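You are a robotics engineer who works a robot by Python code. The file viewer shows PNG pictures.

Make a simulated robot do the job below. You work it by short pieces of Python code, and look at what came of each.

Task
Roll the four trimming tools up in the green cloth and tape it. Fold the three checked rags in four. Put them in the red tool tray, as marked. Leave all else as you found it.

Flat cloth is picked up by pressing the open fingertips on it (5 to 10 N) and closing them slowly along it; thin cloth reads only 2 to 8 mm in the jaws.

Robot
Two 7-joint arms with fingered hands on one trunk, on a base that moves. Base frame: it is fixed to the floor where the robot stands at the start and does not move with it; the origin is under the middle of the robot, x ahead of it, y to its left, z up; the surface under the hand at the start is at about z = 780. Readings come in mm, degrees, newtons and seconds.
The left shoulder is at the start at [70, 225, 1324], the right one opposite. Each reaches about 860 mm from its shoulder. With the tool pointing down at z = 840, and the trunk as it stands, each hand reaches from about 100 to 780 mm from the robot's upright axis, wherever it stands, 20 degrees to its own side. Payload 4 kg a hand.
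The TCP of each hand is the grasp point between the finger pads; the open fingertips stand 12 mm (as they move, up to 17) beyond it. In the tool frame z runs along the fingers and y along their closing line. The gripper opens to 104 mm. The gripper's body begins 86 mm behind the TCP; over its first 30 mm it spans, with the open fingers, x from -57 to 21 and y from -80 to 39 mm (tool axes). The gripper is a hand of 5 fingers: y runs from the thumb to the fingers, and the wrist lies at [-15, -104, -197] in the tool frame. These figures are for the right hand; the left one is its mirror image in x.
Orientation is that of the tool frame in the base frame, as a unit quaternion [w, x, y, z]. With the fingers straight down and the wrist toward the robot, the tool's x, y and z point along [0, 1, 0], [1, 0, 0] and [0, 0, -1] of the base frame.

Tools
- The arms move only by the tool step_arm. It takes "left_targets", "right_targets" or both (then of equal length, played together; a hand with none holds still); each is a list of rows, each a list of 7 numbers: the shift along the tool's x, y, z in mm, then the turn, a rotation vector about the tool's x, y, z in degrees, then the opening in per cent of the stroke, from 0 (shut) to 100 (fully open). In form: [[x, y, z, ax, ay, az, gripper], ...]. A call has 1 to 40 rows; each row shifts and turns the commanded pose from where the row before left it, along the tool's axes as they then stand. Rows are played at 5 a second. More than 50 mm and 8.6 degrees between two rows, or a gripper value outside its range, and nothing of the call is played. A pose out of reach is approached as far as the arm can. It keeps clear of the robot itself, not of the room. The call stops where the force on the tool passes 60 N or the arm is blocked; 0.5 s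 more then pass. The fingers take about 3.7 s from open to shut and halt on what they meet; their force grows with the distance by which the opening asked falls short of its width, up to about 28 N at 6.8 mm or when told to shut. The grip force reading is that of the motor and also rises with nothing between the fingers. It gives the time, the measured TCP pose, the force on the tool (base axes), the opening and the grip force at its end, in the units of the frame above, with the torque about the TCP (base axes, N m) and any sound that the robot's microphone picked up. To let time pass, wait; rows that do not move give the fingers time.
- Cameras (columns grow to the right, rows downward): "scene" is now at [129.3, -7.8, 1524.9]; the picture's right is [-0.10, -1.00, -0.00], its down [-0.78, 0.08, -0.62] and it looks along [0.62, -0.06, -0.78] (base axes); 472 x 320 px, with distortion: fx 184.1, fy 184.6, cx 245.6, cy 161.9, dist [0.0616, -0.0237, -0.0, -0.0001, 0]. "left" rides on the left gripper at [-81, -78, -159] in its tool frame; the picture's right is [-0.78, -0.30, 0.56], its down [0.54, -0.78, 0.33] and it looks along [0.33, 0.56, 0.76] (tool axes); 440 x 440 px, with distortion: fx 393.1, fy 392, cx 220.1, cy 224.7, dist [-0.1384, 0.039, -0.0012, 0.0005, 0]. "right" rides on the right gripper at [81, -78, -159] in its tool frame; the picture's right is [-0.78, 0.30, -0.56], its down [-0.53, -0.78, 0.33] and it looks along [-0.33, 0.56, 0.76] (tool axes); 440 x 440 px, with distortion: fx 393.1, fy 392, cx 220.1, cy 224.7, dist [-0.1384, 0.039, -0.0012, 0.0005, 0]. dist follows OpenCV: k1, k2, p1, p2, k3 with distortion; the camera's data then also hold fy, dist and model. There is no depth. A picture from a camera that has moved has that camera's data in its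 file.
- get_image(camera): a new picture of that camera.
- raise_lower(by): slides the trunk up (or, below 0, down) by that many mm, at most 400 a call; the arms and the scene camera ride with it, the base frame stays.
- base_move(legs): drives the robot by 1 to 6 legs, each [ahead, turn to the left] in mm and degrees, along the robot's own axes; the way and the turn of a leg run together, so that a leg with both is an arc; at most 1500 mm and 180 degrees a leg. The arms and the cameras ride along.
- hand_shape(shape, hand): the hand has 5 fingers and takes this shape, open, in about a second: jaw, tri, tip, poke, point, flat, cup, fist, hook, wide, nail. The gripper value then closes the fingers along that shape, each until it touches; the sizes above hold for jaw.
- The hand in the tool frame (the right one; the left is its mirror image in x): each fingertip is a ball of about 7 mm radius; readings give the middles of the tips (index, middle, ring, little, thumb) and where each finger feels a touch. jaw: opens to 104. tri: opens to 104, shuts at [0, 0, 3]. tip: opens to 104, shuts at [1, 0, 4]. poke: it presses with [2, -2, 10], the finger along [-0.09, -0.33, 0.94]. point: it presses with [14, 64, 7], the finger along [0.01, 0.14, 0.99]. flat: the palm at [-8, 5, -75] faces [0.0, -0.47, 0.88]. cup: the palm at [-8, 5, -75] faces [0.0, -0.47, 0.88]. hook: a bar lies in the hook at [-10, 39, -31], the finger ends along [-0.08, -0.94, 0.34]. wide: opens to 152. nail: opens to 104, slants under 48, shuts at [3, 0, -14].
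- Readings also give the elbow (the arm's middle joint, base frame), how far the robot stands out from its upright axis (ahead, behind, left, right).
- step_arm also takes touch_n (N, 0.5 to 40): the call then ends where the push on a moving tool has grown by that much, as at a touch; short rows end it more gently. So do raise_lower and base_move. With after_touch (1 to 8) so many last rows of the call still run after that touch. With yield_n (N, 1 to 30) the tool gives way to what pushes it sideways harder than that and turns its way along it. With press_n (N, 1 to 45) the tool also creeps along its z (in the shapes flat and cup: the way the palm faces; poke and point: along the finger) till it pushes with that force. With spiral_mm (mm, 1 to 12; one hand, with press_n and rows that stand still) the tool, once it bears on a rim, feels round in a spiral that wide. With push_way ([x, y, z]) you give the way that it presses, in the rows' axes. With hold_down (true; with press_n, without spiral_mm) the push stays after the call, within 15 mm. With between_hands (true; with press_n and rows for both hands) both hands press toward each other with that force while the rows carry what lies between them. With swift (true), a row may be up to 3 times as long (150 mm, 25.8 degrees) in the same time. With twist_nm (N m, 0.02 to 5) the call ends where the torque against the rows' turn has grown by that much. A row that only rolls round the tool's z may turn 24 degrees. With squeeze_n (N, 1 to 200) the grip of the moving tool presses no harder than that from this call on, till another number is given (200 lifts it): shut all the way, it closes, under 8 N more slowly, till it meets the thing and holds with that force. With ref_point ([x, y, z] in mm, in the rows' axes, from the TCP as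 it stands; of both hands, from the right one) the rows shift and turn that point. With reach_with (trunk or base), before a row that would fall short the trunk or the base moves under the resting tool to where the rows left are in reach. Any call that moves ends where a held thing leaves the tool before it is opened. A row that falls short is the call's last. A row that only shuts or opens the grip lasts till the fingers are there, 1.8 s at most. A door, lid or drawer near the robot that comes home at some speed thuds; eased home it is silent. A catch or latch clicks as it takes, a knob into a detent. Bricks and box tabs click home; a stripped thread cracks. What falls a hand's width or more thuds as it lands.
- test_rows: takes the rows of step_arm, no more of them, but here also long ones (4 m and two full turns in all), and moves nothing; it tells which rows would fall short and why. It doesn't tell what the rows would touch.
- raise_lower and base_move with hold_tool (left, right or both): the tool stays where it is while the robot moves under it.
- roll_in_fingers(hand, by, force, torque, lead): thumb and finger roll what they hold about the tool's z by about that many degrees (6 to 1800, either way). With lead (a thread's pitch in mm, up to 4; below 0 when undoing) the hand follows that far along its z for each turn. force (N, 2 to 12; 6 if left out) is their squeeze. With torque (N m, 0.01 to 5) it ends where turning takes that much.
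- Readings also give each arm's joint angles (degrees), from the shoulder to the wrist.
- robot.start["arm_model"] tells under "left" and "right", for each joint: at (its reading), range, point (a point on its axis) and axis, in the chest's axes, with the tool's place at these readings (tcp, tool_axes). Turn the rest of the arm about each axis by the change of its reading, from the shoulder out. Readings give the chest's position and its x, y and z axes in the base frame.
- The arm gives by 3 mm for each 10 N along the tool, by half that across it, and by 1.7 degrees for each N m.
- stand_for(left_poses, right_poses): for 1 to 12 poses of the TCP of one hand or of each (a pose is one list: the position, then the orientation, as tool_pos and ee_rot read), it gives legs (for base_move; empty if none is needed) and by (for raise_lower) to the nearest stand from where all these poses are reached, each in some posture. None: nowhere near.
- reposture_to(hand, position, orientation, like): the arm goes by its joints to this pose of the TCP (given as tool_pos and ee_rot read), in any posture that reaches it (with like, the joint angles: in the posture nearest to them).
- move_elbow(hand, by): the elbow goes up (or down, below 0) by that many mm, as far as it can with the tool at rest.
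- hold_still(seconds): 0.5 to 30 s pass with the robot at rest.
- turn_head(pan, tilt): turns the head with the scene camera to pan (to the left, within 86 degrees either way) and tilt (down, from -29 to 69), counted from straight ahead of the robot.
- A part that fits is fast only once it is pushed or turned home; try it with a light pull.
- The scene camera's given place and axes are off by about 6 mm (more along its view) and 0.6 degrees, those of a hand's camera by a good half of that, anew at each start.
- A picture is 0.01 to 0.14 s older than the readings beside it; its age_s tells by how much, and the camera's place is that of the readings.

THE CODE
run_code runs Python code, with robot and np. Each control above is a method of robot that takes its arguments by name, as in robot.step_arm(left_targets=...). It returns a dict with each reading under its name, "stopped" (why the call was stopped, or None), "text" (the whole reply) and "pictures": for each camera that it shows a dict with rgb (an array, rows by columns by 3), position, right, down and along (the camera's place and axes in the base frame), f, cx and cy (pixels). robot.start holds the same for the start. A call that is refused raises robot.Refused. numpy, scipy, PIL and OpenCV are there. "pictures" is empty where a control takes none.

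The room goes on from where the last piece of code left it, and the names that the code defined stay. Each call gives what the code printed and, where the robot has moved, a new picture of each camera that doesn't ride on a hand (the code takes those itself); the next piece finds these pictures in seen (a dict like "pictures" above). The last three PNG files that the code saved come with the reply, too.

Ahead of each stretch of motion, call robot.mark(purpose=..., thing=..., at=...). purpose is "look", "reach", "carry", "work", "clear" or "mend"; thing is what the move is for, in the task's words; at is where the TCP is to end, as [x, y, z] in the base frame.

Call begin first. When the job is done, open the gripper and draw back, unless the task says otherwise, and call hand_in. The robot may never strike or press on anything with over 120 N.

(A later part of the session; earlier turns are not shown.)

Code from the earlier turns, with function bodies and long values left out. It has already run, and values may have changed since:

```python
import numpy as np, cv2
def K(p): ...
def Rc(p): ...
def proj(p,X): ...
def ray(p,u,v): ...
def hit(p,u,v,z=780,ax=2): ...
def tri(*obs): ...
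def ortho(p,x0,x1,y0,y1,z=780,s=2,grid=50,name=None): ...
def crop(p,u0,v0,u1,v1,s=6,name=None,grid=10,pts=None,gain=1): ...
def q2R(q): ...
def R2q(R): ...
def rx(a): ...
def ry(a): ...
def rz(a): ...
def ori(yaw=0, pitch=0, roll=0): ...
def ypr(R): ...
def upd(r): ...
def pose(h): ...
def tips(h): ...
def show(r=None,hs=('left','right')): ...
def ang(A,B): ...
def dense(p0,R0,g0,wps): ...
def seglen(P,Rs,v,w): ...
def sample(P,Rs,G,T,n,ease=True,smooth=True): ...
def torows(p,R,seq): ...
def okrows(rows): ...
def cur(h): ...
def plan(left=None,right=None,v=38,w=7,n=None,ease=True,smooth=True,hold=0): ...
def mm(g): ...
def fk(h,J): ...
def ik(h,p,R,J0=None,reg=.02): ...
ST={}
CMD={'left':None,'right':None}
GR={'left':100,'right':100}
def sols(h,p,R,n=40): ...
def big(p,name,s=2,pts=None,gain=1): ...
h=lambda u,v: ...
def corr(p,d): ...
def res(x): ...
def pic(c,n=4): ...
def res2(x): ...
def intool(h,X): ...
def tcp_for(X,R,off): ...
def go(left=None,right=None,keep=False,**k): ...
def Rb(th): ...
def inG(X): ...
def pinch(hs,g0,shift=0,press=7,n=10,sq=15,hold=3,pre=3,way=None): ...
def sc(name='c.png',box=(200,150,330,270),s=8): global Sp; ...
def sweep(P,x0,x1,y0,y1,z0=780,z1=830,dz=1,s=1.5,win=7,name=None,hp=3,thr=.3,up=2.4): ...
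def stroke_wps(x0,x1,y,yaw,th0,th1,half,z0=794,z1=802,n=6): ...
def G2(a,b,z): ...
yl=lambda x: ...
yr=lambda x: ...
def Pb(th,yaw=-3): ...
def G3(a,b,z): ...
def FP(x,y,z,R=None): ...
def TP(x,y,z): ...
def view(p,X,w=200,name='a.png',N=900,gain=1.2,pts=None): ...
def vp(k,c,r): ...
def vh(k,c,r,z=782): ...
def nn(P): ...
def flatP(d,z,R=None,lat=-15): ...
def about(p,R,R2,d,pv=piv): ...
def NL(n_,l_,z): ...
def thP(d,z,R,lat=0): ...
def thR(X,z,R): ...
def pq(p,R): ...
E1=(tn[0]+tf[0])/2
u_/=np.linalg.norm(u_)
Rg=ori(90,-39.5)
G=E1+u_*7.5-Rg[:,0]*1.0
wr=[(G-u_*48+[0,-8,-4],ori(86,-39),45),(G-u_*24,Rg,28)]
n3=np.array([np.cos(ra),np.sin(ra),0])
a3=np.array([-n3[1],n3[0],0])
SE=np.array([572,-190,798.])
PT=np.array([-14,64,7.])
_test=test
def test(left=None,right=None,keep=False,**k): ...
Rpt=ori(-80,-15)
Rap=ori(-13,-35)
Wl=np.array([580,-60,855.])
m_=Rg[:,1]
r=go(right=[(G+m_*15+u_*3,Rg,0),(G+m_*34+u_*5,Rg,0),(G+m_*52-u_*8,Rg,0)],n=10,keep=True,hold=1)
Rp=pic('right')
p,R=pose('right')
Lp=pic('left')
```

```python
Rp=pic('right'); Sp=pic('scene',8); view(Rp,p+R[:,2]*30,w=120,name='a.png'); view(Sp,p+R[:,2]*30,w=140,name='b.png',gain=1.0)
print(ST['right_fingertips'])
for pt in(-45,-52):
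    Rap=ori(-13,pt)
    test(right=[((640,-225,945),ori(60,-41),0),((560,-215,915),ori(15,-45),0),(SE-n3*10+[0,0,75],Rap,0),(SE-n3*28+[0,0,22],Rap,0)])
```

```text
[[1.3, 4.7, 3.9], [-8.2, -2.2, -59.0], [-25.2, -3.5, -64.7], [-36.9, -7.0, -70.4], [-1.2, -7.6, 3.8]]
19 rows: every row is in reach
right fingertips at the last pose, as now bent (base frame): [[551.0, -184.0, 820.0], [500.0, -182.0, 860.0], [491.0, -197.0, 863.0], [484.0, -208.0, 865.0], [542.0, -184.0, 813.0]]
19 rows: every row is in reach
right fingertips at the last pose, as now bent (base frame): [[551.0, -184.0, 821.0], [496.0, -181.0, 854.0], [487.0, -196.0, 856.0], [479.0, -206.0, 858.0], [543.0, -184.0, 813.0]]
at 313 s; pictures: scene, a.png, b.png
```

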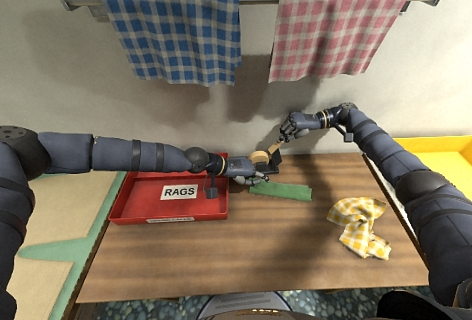

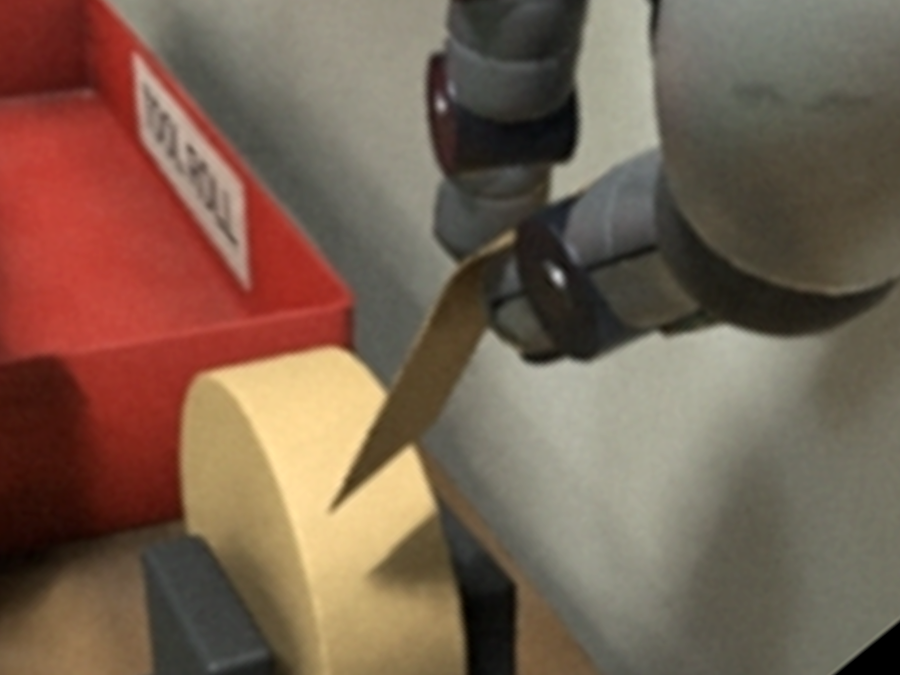

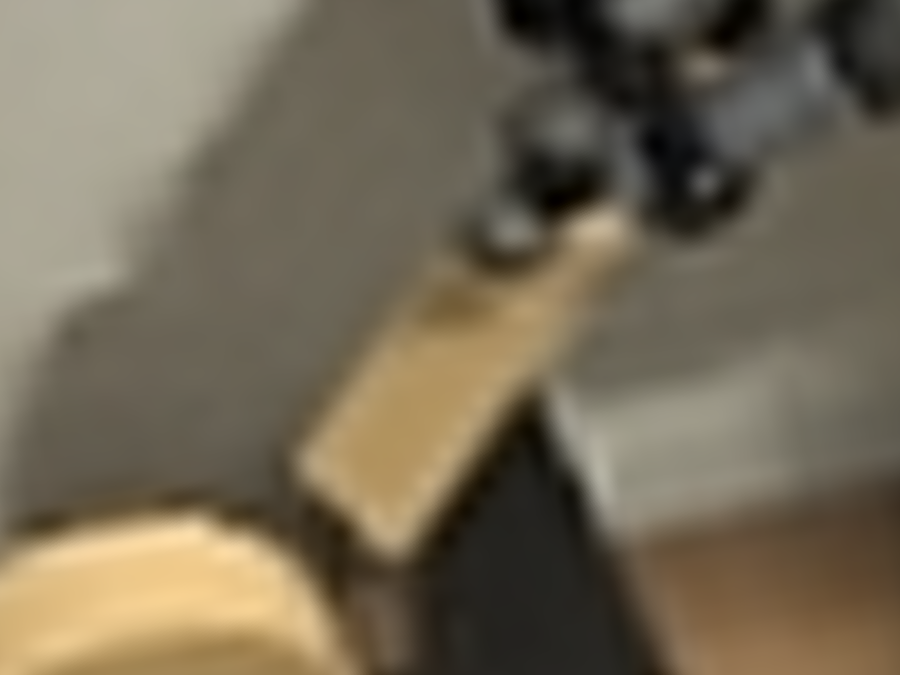

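```python
Rap=ori(-13,-52)
Hv=SE-n3*16+[0,0,62]
robot.mark(purpose='carry',thing='tape',at=Hv.tolist())
r=go(right=[((650,-222,948),ori(62,-42),0),((580,-220,915),ori(18,-47),0),(Hv,Rap,0)],hold=3)
Rp=pic('right'); Lp=pic('left'); p,R=pose('right')
view(Rp,SE+[10,0,30],w=130,name='a.png'); view(Lp,SE+[0,0,25],w=160,name='b.png'); Sp=pic('scene',8); view(Sp,SE+[0,0,20],w=200,name='c.png',gain=1.0)
```

```text
t 317.5 stopped None
  right [ 555.9 -185.8  859.9] ypr [-12.7 -52.1  -0. ] F [-2.5, -1.9, -0.5] gap 0.0 grip 12.2 J [-22, 18, -28, 120, 98, 46, -94] elb [77.0, -320.0, 907.0]
   * left_mean force: [2.03, -0.59, 0.93]
   * right_mean force: [-2.3, -1.81, -0.04]
at 318 s; pictures: scene, a.png, b.png, c.png
```

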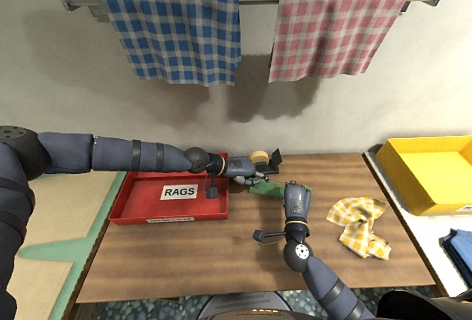

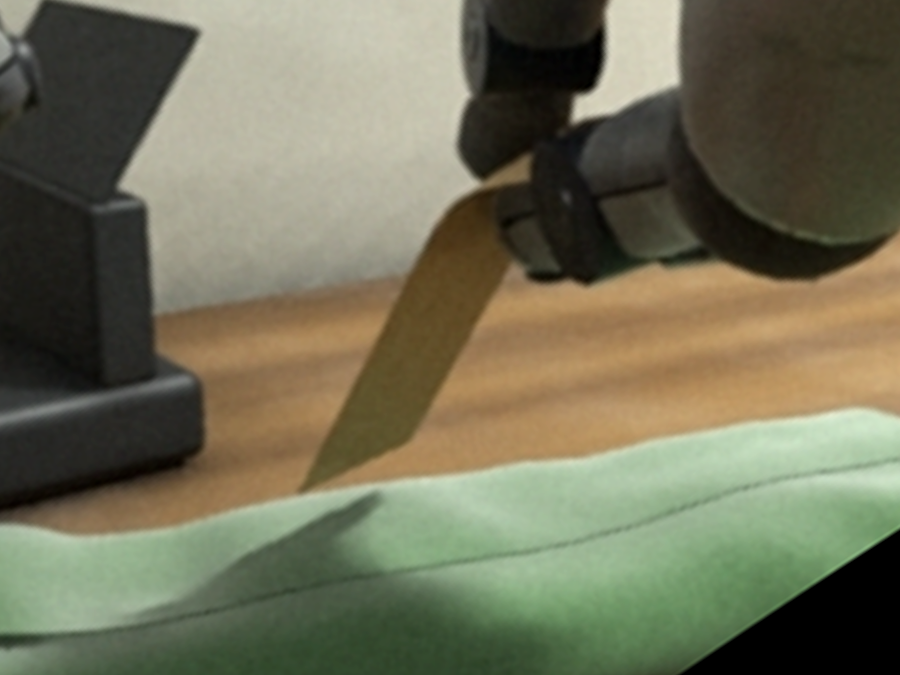

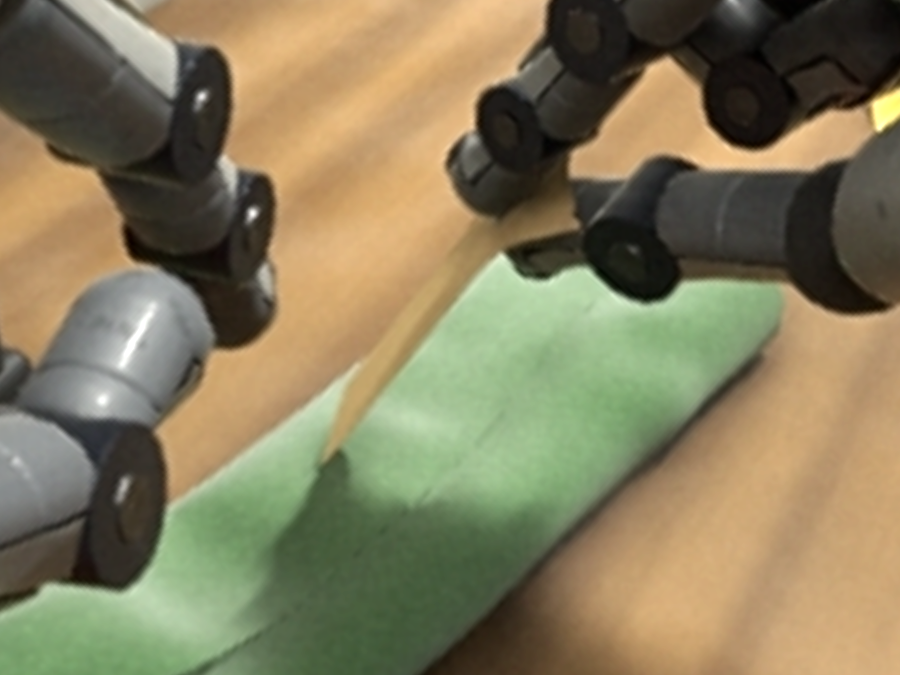

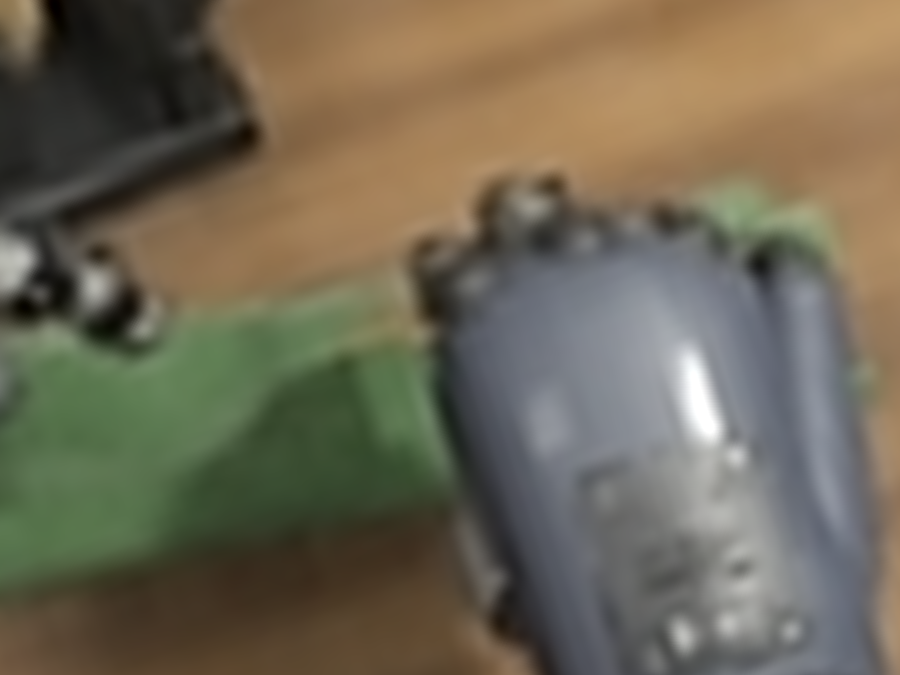

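```python
cl=tri(vp('a',299,493),vp('b',322,465)); cr=tri(vp('a',412,441),vp('b',360,366)); print(cl,cr)
ul=tri(vp('a',445,212),vp('b',500,250)); print(ul)
def N3(X): X=np.array(X)-SE; return np.array([X@n3,X@a3,X[2]+SE[2]]).round(1)
print(N3(cl[0]),N3(cr[0]),N3(ul[0]),'tcp',N3(p), [N3(t) for t in tips('right')[[0,4]]])
for z in(797,799,801): print(z,[N3(vh('a',c,r_,z)) for c,r_ in[(200,610),(400,572),(550,548),(700,500)]],[N3(vh('b',c,r_,z)) for c,r_ in[(240,645),(420,498),(485,435),(590,310)]])
print('far',[N3(vh('b',c,r_,795)) for c,r_ in[(250,447),(350,372),(480,272)]],'near',[N3(vh('b',c,r_,789)) for c,r_ in[(430,660),(600,500),(700,410)]])
```

```text
(array([ 586.8, -166.8,  807.3]), [0.4, 0.4]) (array([ 590. , -189.6,  810.7]), [1.5, 1.5])
(array([ 556.4, -171.5,  854. ]), [0.4, 0.4])
[  9.2  25.9 807.3] [ 17.4   4.4 810.7] [-19.4  14.5 854. ] tcp [-16.6   0.5 859.9] [array([-10.7,   1.8, 861.2]), array([-18. ,  -0.8, 853.5])]
797 [array([ -0.1,  42.9, 797. ]), array([  0.3,  13.7, 797. ]), array([ -0.7,  -9.5, 797. ]), array([  6.2, -39.1, 797. ])] [array([ -0.7,  60.9, 797. ]), array([ -3.1,  13.9, 797. ]), array([ -2.3,  -8.5, 797. ]), array([  3.4, -57.6, 797. ])]
799 [array([ -4. ,  43.6, 799. ]), array([ -3.5,  15.1, 799. ]), array([ -4.4,  -7.6, 799. ]), array([  2.3, -36.6, 799. ])] [array([ -2.2,  62.5, 799. ]), array([ -4.5,  15.9, 799. ]), array([ -3.8,  -6.3, 799. ]), array([  2. , -54.9, 799. ])]
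801 [array([ -7.8,  44.5, 801. ]), array([ -7.3,  16.6, 801. ]), array([ -8.2,  -5.7, 801. ]), array([ -1.7, -34.1, 801. ])] [array([ -3.6,  64. , 801. ]), array([ -6. ,  17.8, 801. ]), array([ -5.2,  -4. , 801. ]), array([  0.4, -52.1, 801. ])]
far [array([ 33.7,  17.4, 795. ]), array([ 33.2, -13.1, 795. ]), array([ 32.9, -60.1, 795. ])] near [array([-23.2,  39.8, 789. ]), array([-25.4, -12.7, 789. ]), array([-27.6, -48.9, 789. ])]
at 318 s; pictures: none, as the robot has not moved
```

```python
def X3(n_,l_,z): 
    X=SE+n3*n_+a3*l_; X[2]=z; return X
Rap=ori(-30,-53)
robot.mark(purpose='work',thing='tape',at=X3(-22,3,817).tolist())
wr=[(X3(-1,-1,857),Rap,0),(X3(-1,0,847),Rap,0),(X3(-10,2,834),Rap,0),(X3(-18,3,823),Rap,0),(X3(-21,3,817.5),Rap,0)]
test(right=wr)
r=go(right=wr[:1],n=4,hold=3)
Rp=pic('right'); Lp=pic('left')
view(Rp,SE+[10,0,20],w=130,name='a.png'); view(Lp,SE+[5,0,20],w=130,name='b.png')
```

```text
6 rows: every row is in reach
right fingertips at the last pose, as now bent (base frame): [[558.0, -185.0, 819.0], [507.0, -165.0, 851.0], [493.0, -177.0, 853.0], [483.0, -185.0, 855.0], [551.0, -183.0, 811.0]]
t 319.0 stopped None
  right [ 571.  -190.6  856.5] ypr [-29.7 -53.1  -0.4] F [-3.4, -1.7, -3.7] gap 0.0 grip 12.2 J [-14, 10, -34, 112, 93, 65, -96] elb [119.0, -272.0, 884.0]
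   * left_mean force: [1.62, -0.15, 0.34]
   * right_mean force: [-1.1, -1.68, -1.27]
at 320 s; pictures: scene, a.png, b.png
```

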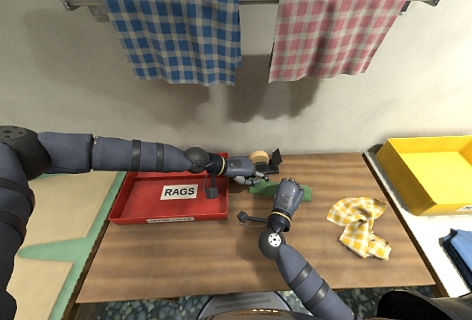

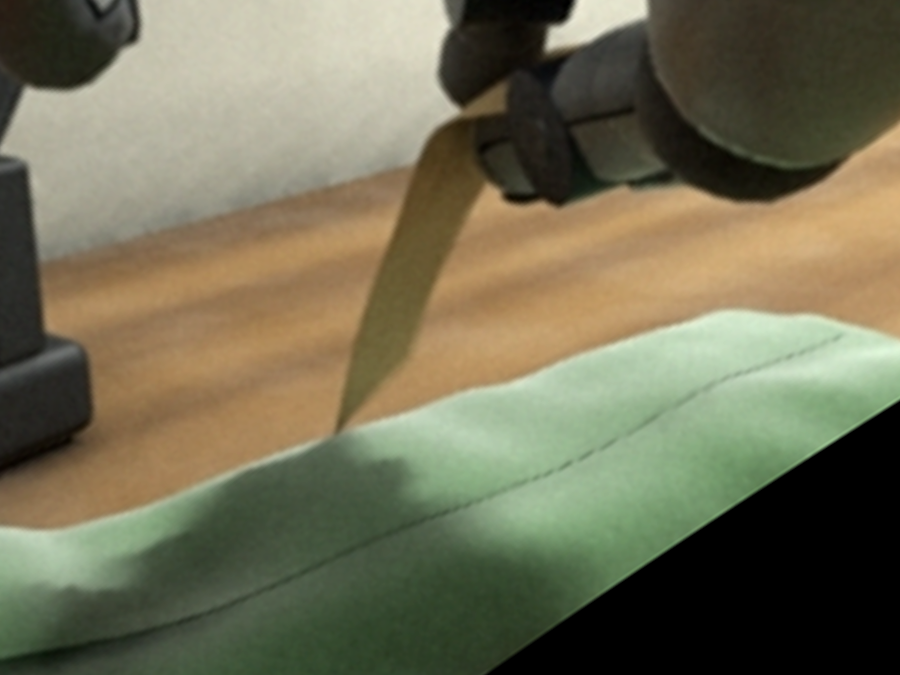

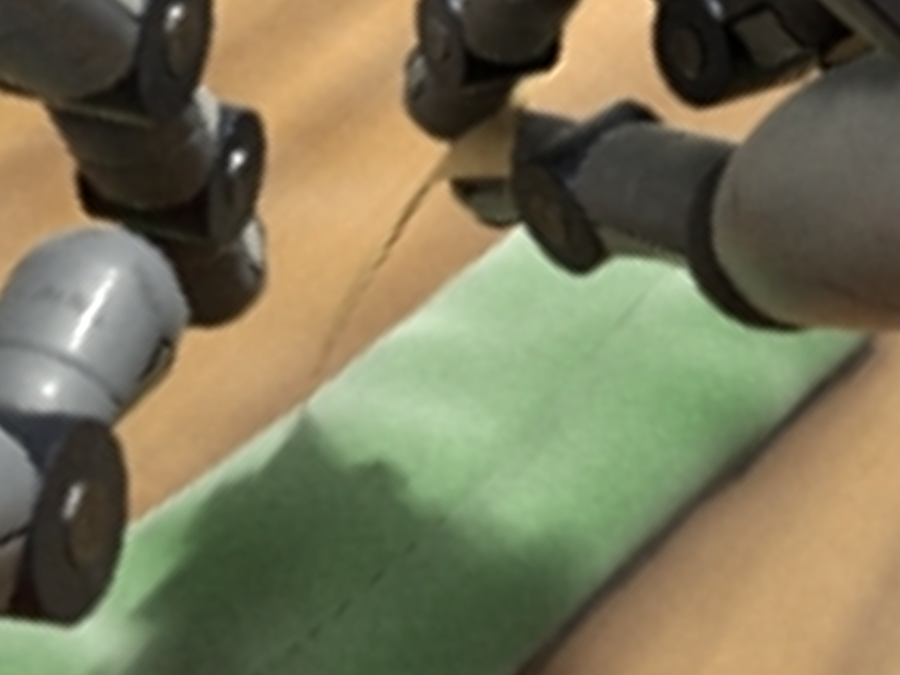

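```python
cl=tri(vp('a',338,435),vp('b',303,412)); print(cl,N3(cl[0]))
for z in(803,806,809): print(N3(vh('a',410,357,z)))
print(tri(vp('a',410,357),vp('b',335,330)))
```

```text
(array([ 600.2, -186.7,  799.6]), [0.8, 0.8]) [ 26.7   9.6 799.6]
[ 38.1 -13.1 803. ]
[ 31.8  -8.  806. ]
[ 25.7  -3.1 809. ]
(array([ 600.8, -203.1,  806. ]), [1.1, 1.1])
at 320 s; pictures: none, as the robot has not moved
```

```python
Rap=ori(-28,-55)
wr=[(X3(-10,0,848),Rap,0),(X3(-19,1,836),Rap,0),(X3(-23,2,825),Rap,0),(X3(-23,2,818.5),Rap,0)]
r=go(right=wr,n=7,hold=2)
Rp=pic('right'); Lp=pic('left')
view(Rp,SE+[5,0,10],w=120,name='a.png'); view(Lp,SE+[0,0,10],w=120,name='b.png')
```

```text
t 323.0 stopped None
  right [ 550.2 -183.4  818.5] ypr [-28.2 -54.9   0. ] F [-0.2, -0.1, 1.1] gap 0.0 grip 12.3 J [-15, 13, -38, 106, 87, 68, -85] elb [111.0, -288.0, 889.0]
   * left_mean force: [1.24, -0.05, 0.69]
   * right_mean force: [-0.26, -0.25, 1.0]
at 323 s; pictures: scene, a.png, b.png
```

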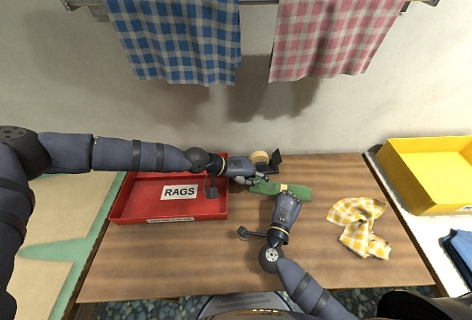

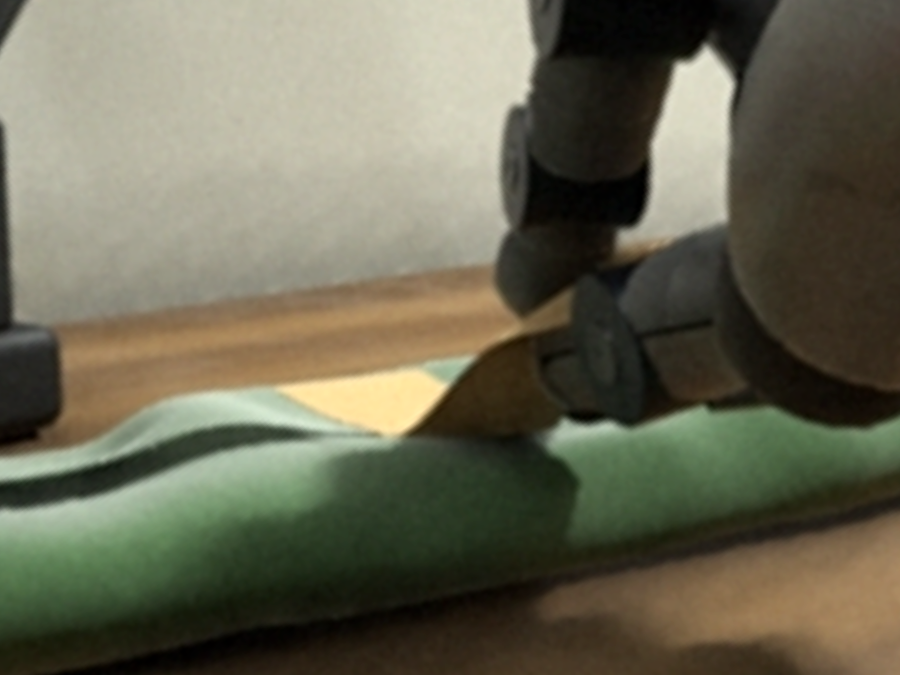

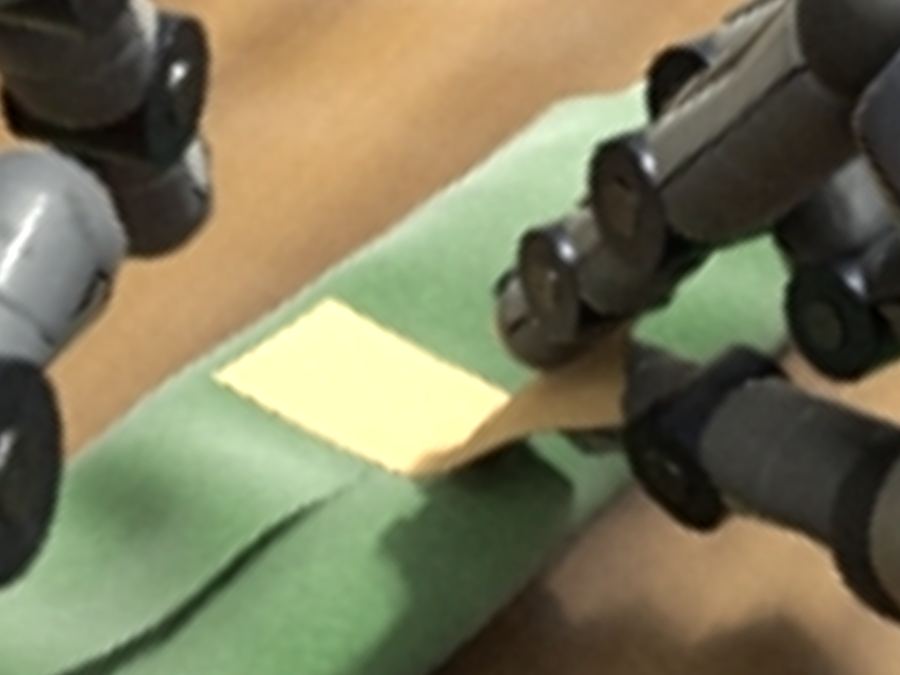

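```python
c1=tri(vp('a',275,388),vp('b',213,375)); c2=tri(vp('a',418,367),vp('b',330,297)); c3=tri(vp('a',395,436),vp('b',412,476)); print(N3(c1[0]),N3(c2[0]),N3(c3[0]),c1[1],c2[1],c3[1])
print('seam',N3(vh('b',365,472,799)))
it=np.array(ST['left_fingertips'][0]); print(it)
lat0=(N3(c1[0])[1]+N3(c2[0])[1])/2
Rpt=ori(-84,-10)
def ptP(n_,l_,z): return X3(n_,l_,z)-Rpt@it
wl=[(ptP(18,lat0+12,835),Rpt,100),(ptP(18,lat0,809),Rpt,100)]
test(left=wl+[(ptP(18,lat0,802),Rpt,100),(ptP(4,lat0,803),Rpt,100)])
```

```text
[ 29.4  14.2 798.3] [ 26.4  -8.7 799.2] [ -6.2  17.7 798.9] [0.3, 0.3] [0.2, 0.2] [0.1, 0.1]
seam [ -0.8  20.5 799. ]
[-13.5  62.6   0. ]
5 rows: every row is in reach
left fingertips at the last pose, as now bent (base frame): [[576.0, -188.0, 803.0], [591.0, -108.0, 847.0], [606.0, -103.0, 853.0], [618.0, -101.0, 857.0], [569.0, -154.0, 825.0]]
at 323 s; pictures: scene
```

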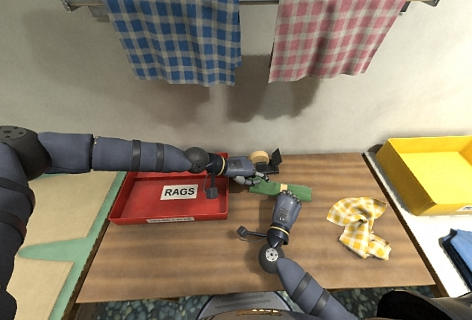

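```python
robot.mark(purpose='work',thing='tape',at=ptP(19,lat0,805).tolist())
wl=[(ptP(19,lat0+10,832),Rpt,100),(ptP(19,lat0,806),Rpt,100)]
r=go(left=wl,v=25,quiet=True)
pl,Rl=pose('left'); dnl=(Rl.T@np.array([0,0,-1.])).tolist()
def dab(n=5,f=8):
    r=upd(robot.step_arm(left_targets=[[0,0,0,0,0,0,100]]*n,press_n=f,push_way=dnl)); show(r,('left',)); print('  tip',N3(tips('left')[0])); return r
dab()
Rp=pic('right'); view(Rp,SE+[5,0,10],w=120,name='a.png')
r=go(left=[(ptP(17,lat0,812),Rpt,100),(ptP(7,lat0+1,811),Rpt,100),(ptP(6,lat0+1,807),Rpt,100)],n=4,ease=False,quiet=True)
dab()
Rp=pic('right'); Lp=pic('left')
view(Rp,SE+[5,0,10],w=120,name='b.png'); view(Lp,SE+[0,0,10],w=120,name='c.png')
```

```text
t 326.4 stopped None
  left [ 598.  -130.3  787.6] ypr [-84.  -11.    0.2] F [0.8, 2.2, 6.4] gap 0.0 grip 0.0 J [72, 11, -109, 76, -74, 19, 143] elb [490.0, 267.0, 1099.0]
   * left_mean force: [0.65, 1.17, 3.53]
   * right_mean force: [0.13, -0.11, 0.6]
  tip [ 19.   -0.6 801.4]
t 329.2 stopped None
  left [ 585.8 -125.   788.9] ypr [-83.7  -9.8  -0.1] F [1.6, 1.5, 4.3] gap 96.0 grip 0.1 J [75, 11, -114, 80, -77, 17, 150] elb [495.0, 269.0, 1115.0]
   * left_mean force: [1.26, 1.73, 4.19]
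   * right_mean force: [0.33, -1.16, 0.6]
  tip [  7.5   2.5 800.5]
at 329 s; pictures: scene, a.png, b.png, c.png
```

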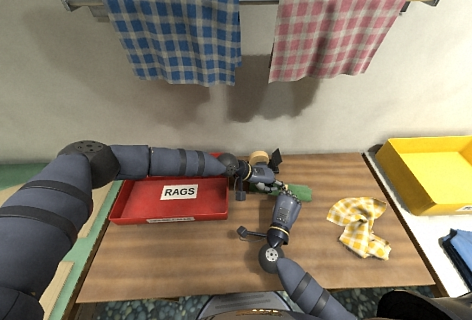

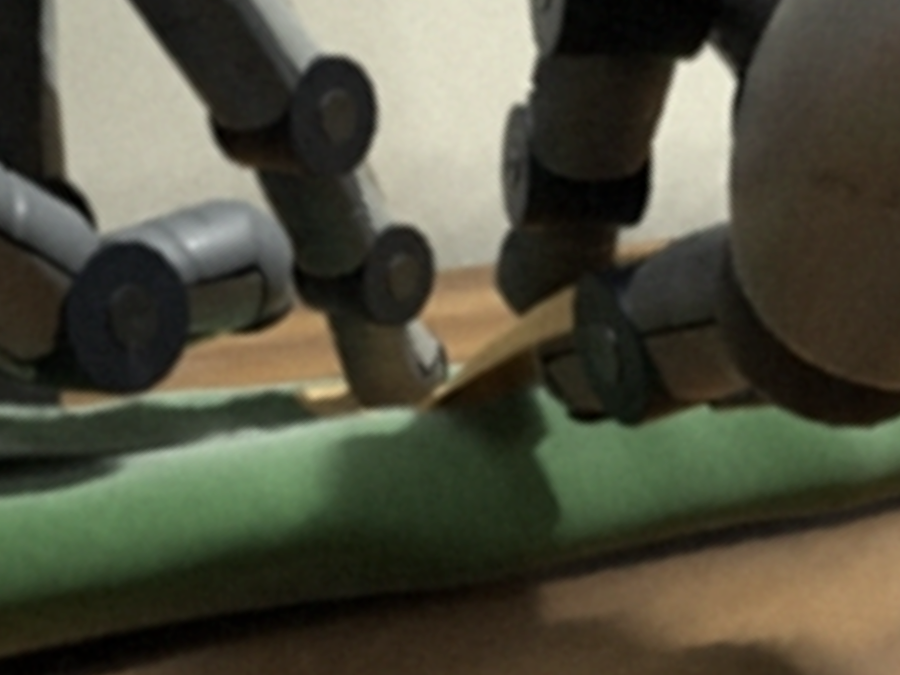

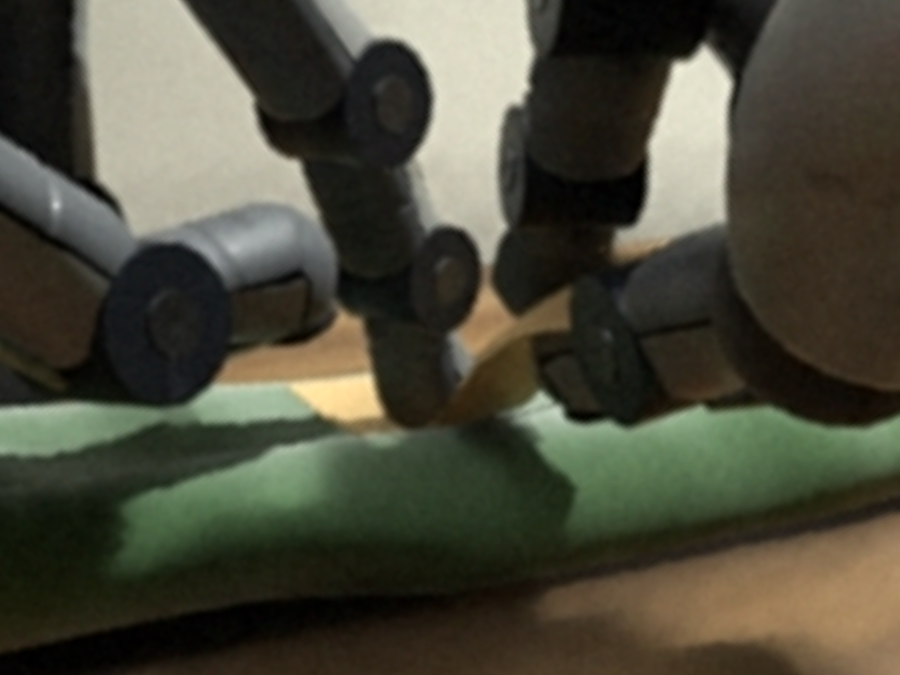

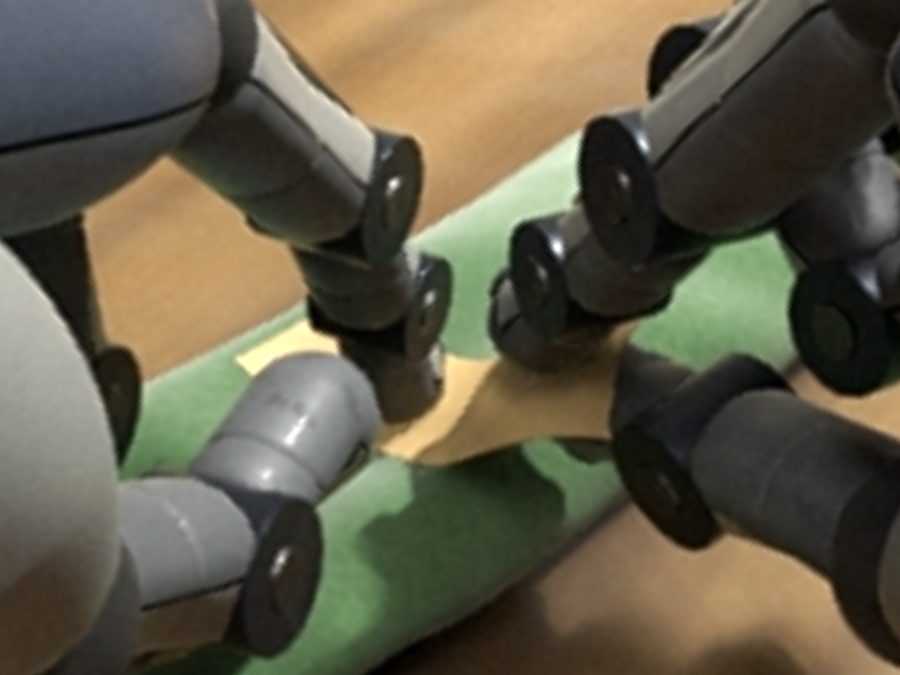

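```python
robot.mark(purpose='work',thing='tape',at=X3(-31,3,812).tolist())
r=go(right=[(X3(-31,3,812),Rap,0)],n=3,hold=1,ease=False)
Lp=pic('left'); view(Lp,SE+[-5,0,10],w=120,name='a.png')
robot.mark(purpose='clear',thing='tape',at=X3(-85,-25,850).tolist())
r=go(right=[(X3(-33,3,813),Rap,14),(X3(-40,3,815),Rap,22),(X3(-62,0,822),Rap,26)],n=6,ease=False,keep=True,hold=1)
Rp=pic('right'); Lp=pic('left')
view(Rp,SE+[-5,0,5],w=120,name='b.png'); view(Lp,SE+[-10,0,5],w=120,name='c.png')
```

```text
t 330.4 stopped None
  right [ 542.9 -180.2  811.9] ypr [-28.  -54.9  -0.2] F [2.4, -2.9, -1.0] gap 0.0 grip 12.1 J [-16, 13, -38, 105, 86, 69, -83] elb [107.0, -287.0, 890.0]
t 331.9 stopped None
  right [ 510.5 -176.   822.4] ypr [-28.5 -55.3   0.2] F [-0.6, -1.9, -1.8] gap 27.7 grip 0.0 J [-20, 14, -40, 109, 83, 71, -83] elb [82.0, -291.0, 898.0]
at 332 s; pictures: scene, a.png, b.png, c.png
```

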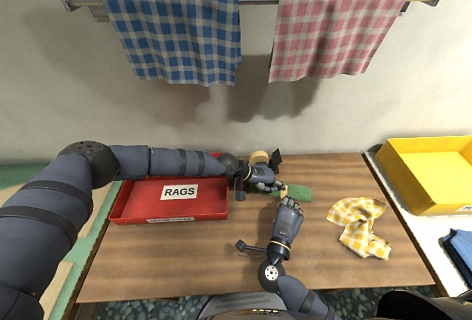

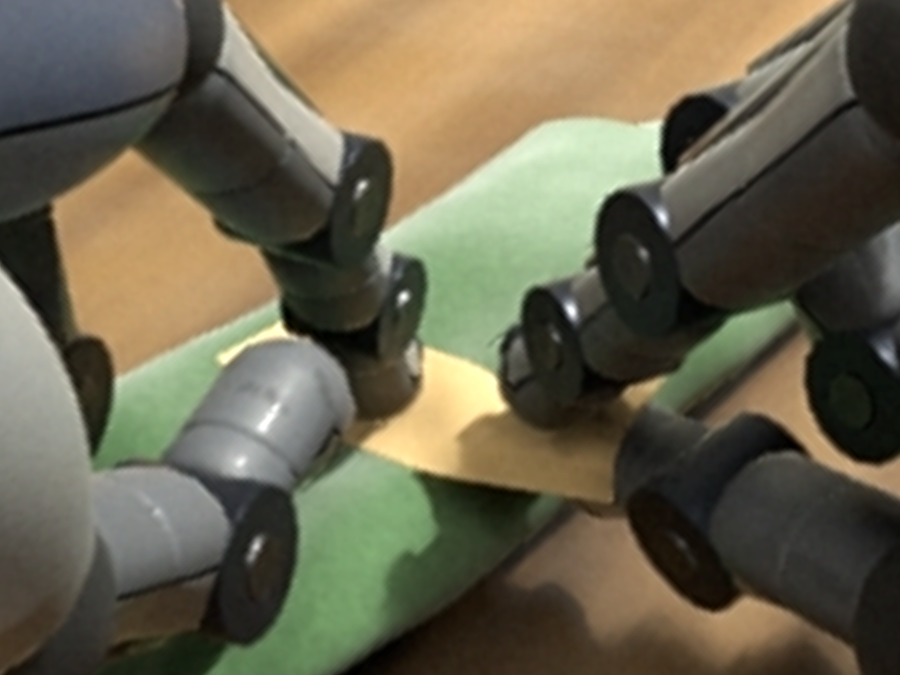

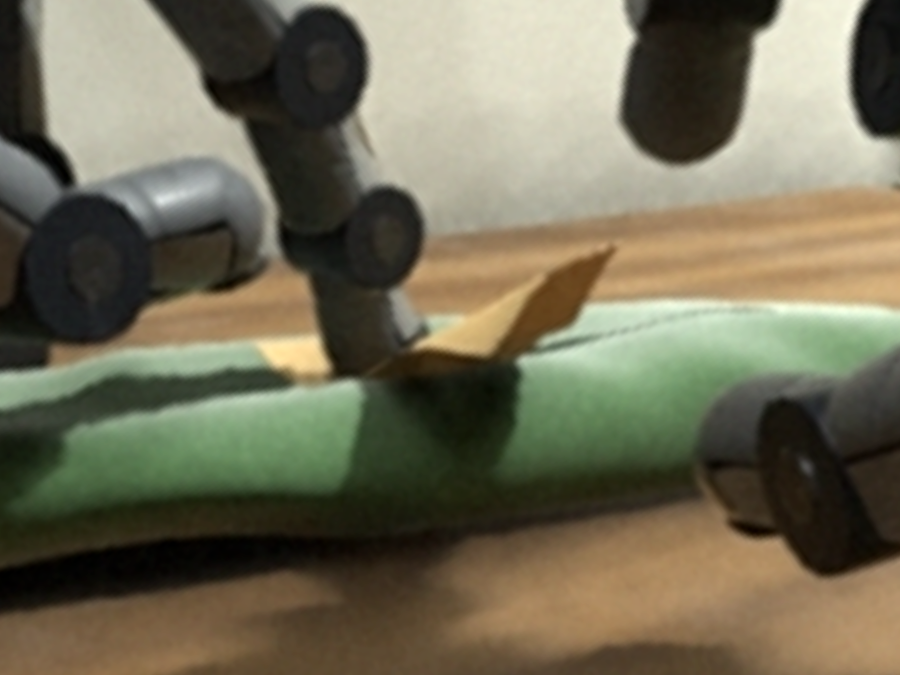

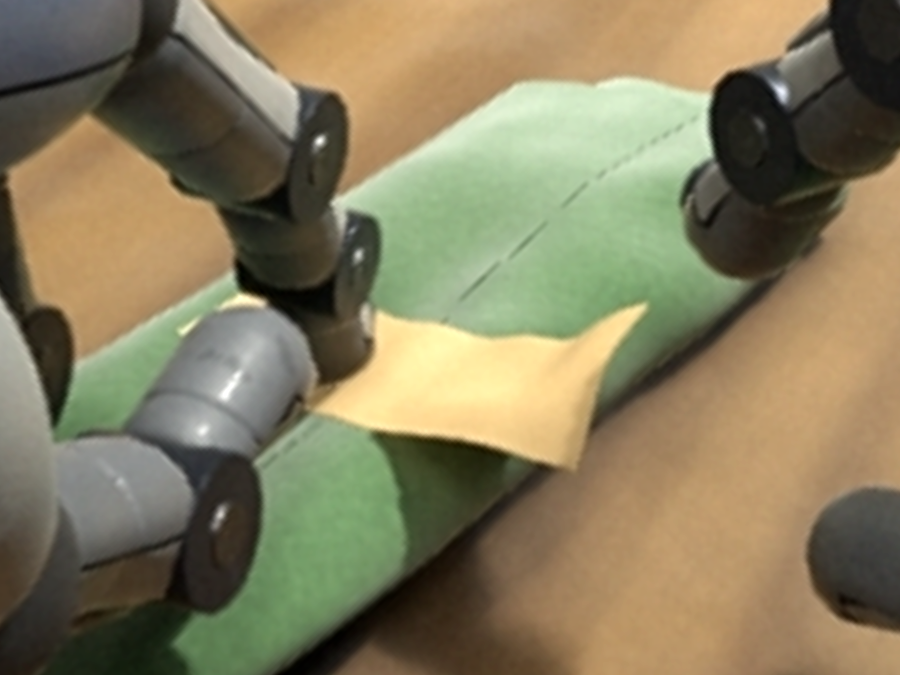

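```python
robot.mark(purpose='work',thing='tape',at=ptP(-18,6,803).tolist())
r=go(left=[(ptP(6,3,814),Rpt,100),(ptP(-7,5,814),Rpt,100),(ptP(-8,5,806),Rpt,100)],n=4,ease=False,quiet=True)
dab(6,9)
Rp=pic('right'); view(Rp,SE+[-5,0,5],w=120,name='a.png')
r=go(left=[(ptP(-9,5,813),Rpt,100),(ptP(-17,6,812),Rpt,100),(ptP(-18,6,805),Rpt,100)],n=4,ease=False,quiet=True)
dab(6,9)
Rp=pic('right'); Lp=pic('left')
view(Rp,SE+[-5,0,5],w=120,name='b.png'); view(Lp,SE+[-10,0,5],w=120,name='c.png')
```

```text
t 334.9 stopped None
  left [ 572.2 -121.   787.8] ypr [-84.2 -10.4  -0.1] F [-1.1, 0.3, 9.3] gap 0.0 grip 0.1 J [76, 12, -116, 83, -79, 14, 153] elb [496.0, 274.0, 1120.0]
   * left_mean force: [0.0, 2.07, 5.98]
   * right_mean force: [-0.57, -2.0, -1.9]
  tip [ -8.    4.1 800.1]
t 337.9 stopped None
  left [ 562.1 -116.9  786.7] ypr [-84.3 -10.    0.2] F [-1.1, 0.8, 7.8] gap 0.0 grip 0.0 J [79, 11, -121, 85, -82, 10, 160] elb [500.0, 271.0, 1136.0]
   * left_mean force: [-0.92, 1.7, 6.15]
   * left_touch: [[-10.6, 64.4, 4.8], -, -, -, -]
   * right_mean force: [-0.97, -2.24, -2.2]
  tip [-19.4   4.5 798.7]
at 338 s; pictures: scene, a.png, b.png, c.png
```

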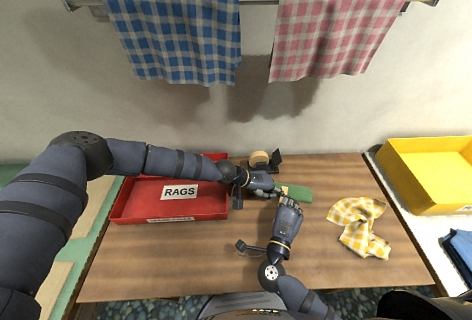

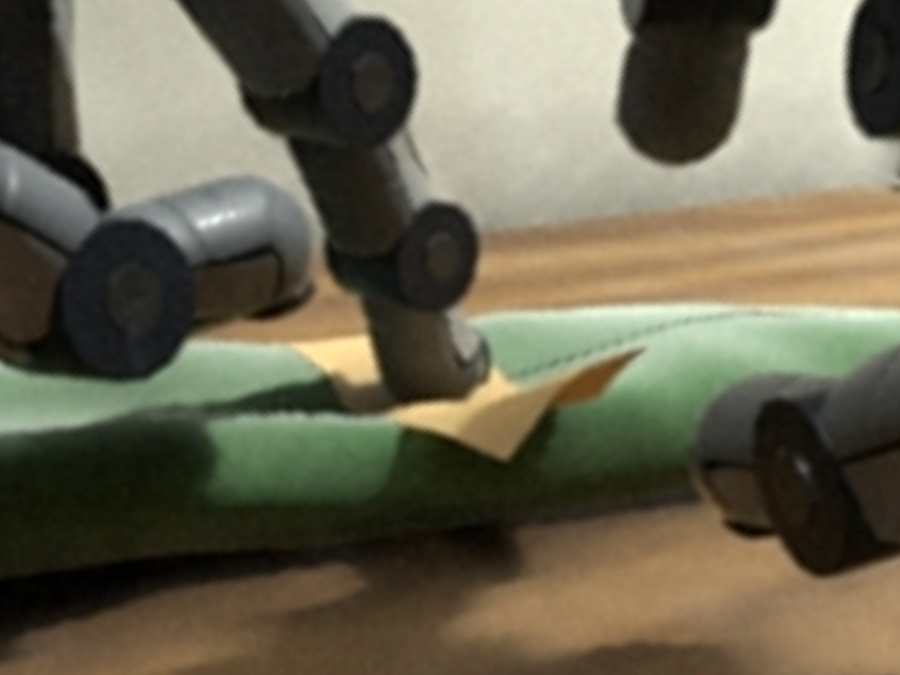

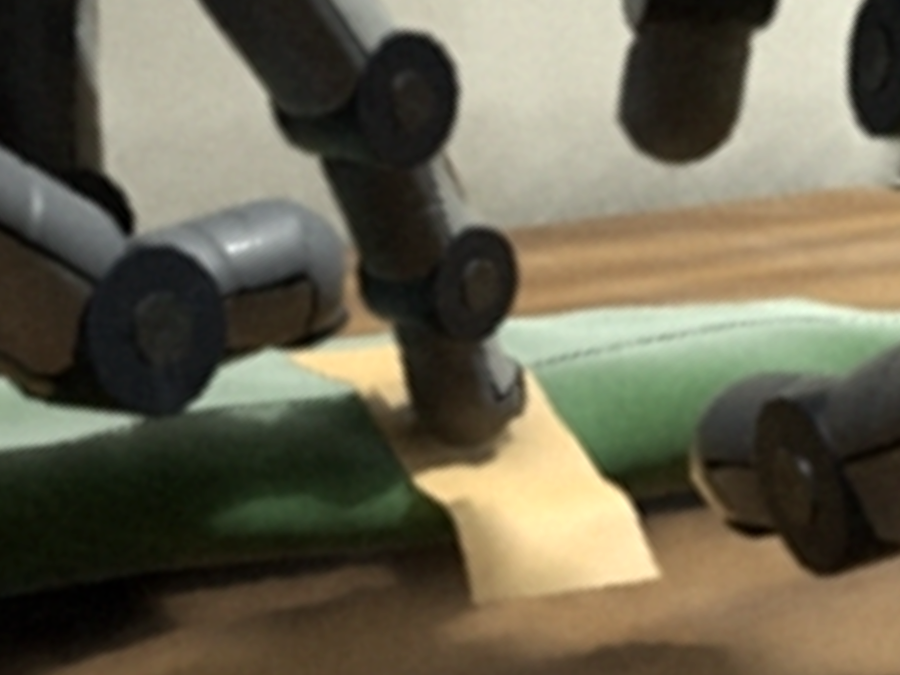

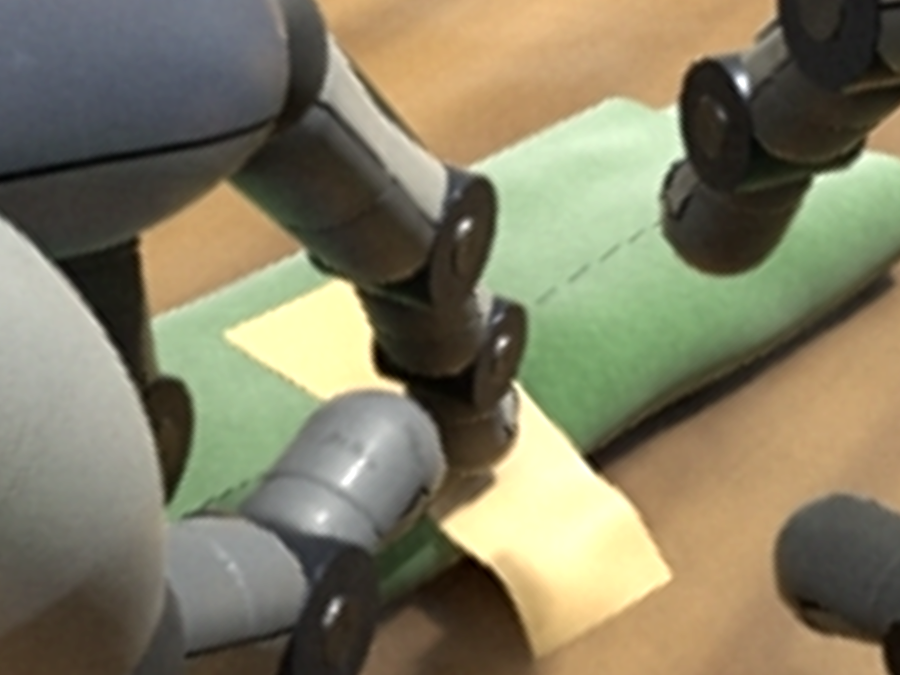

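```python
robot.mark(purpose='clear',thing='tape',at=ptP(-5,55,850).tolist())
r=go(left=[(ptP(-18,8,820),Rpt,100),(ptP(-2,60,858),Rpt,100)],v=22,hold=2)
Rp=pic('right'); Lp=pic('left'); Sp=pic('scene',8)
view(Rp,SE+[-5,0,5],w=120,name='a.png'); view(Lp,SE+[-10,0,0],w=160,name='b.png'); ortho(Sp,480,700,-320,-20,z=795,s=3,name='c.png',grid=20)
```

```text
t 339.6 stopped None
  left [592.2 -68.2 843.5] ypr [-83.9  -8.8  -0. ] F [0.8, 0.5, 0.5] gap 0.0 grip 0.1 J [83, 21, -114, 91, -74, 20, 150] elb [492.0, 325.0, 1161.0]
   * left_mean force: [1.0, 0.37, 0.52]
   * right_mean force: [-0.77, -1.06, -1.69]
at 340 s; pictures: scene, a.png, b.png, c.png
```

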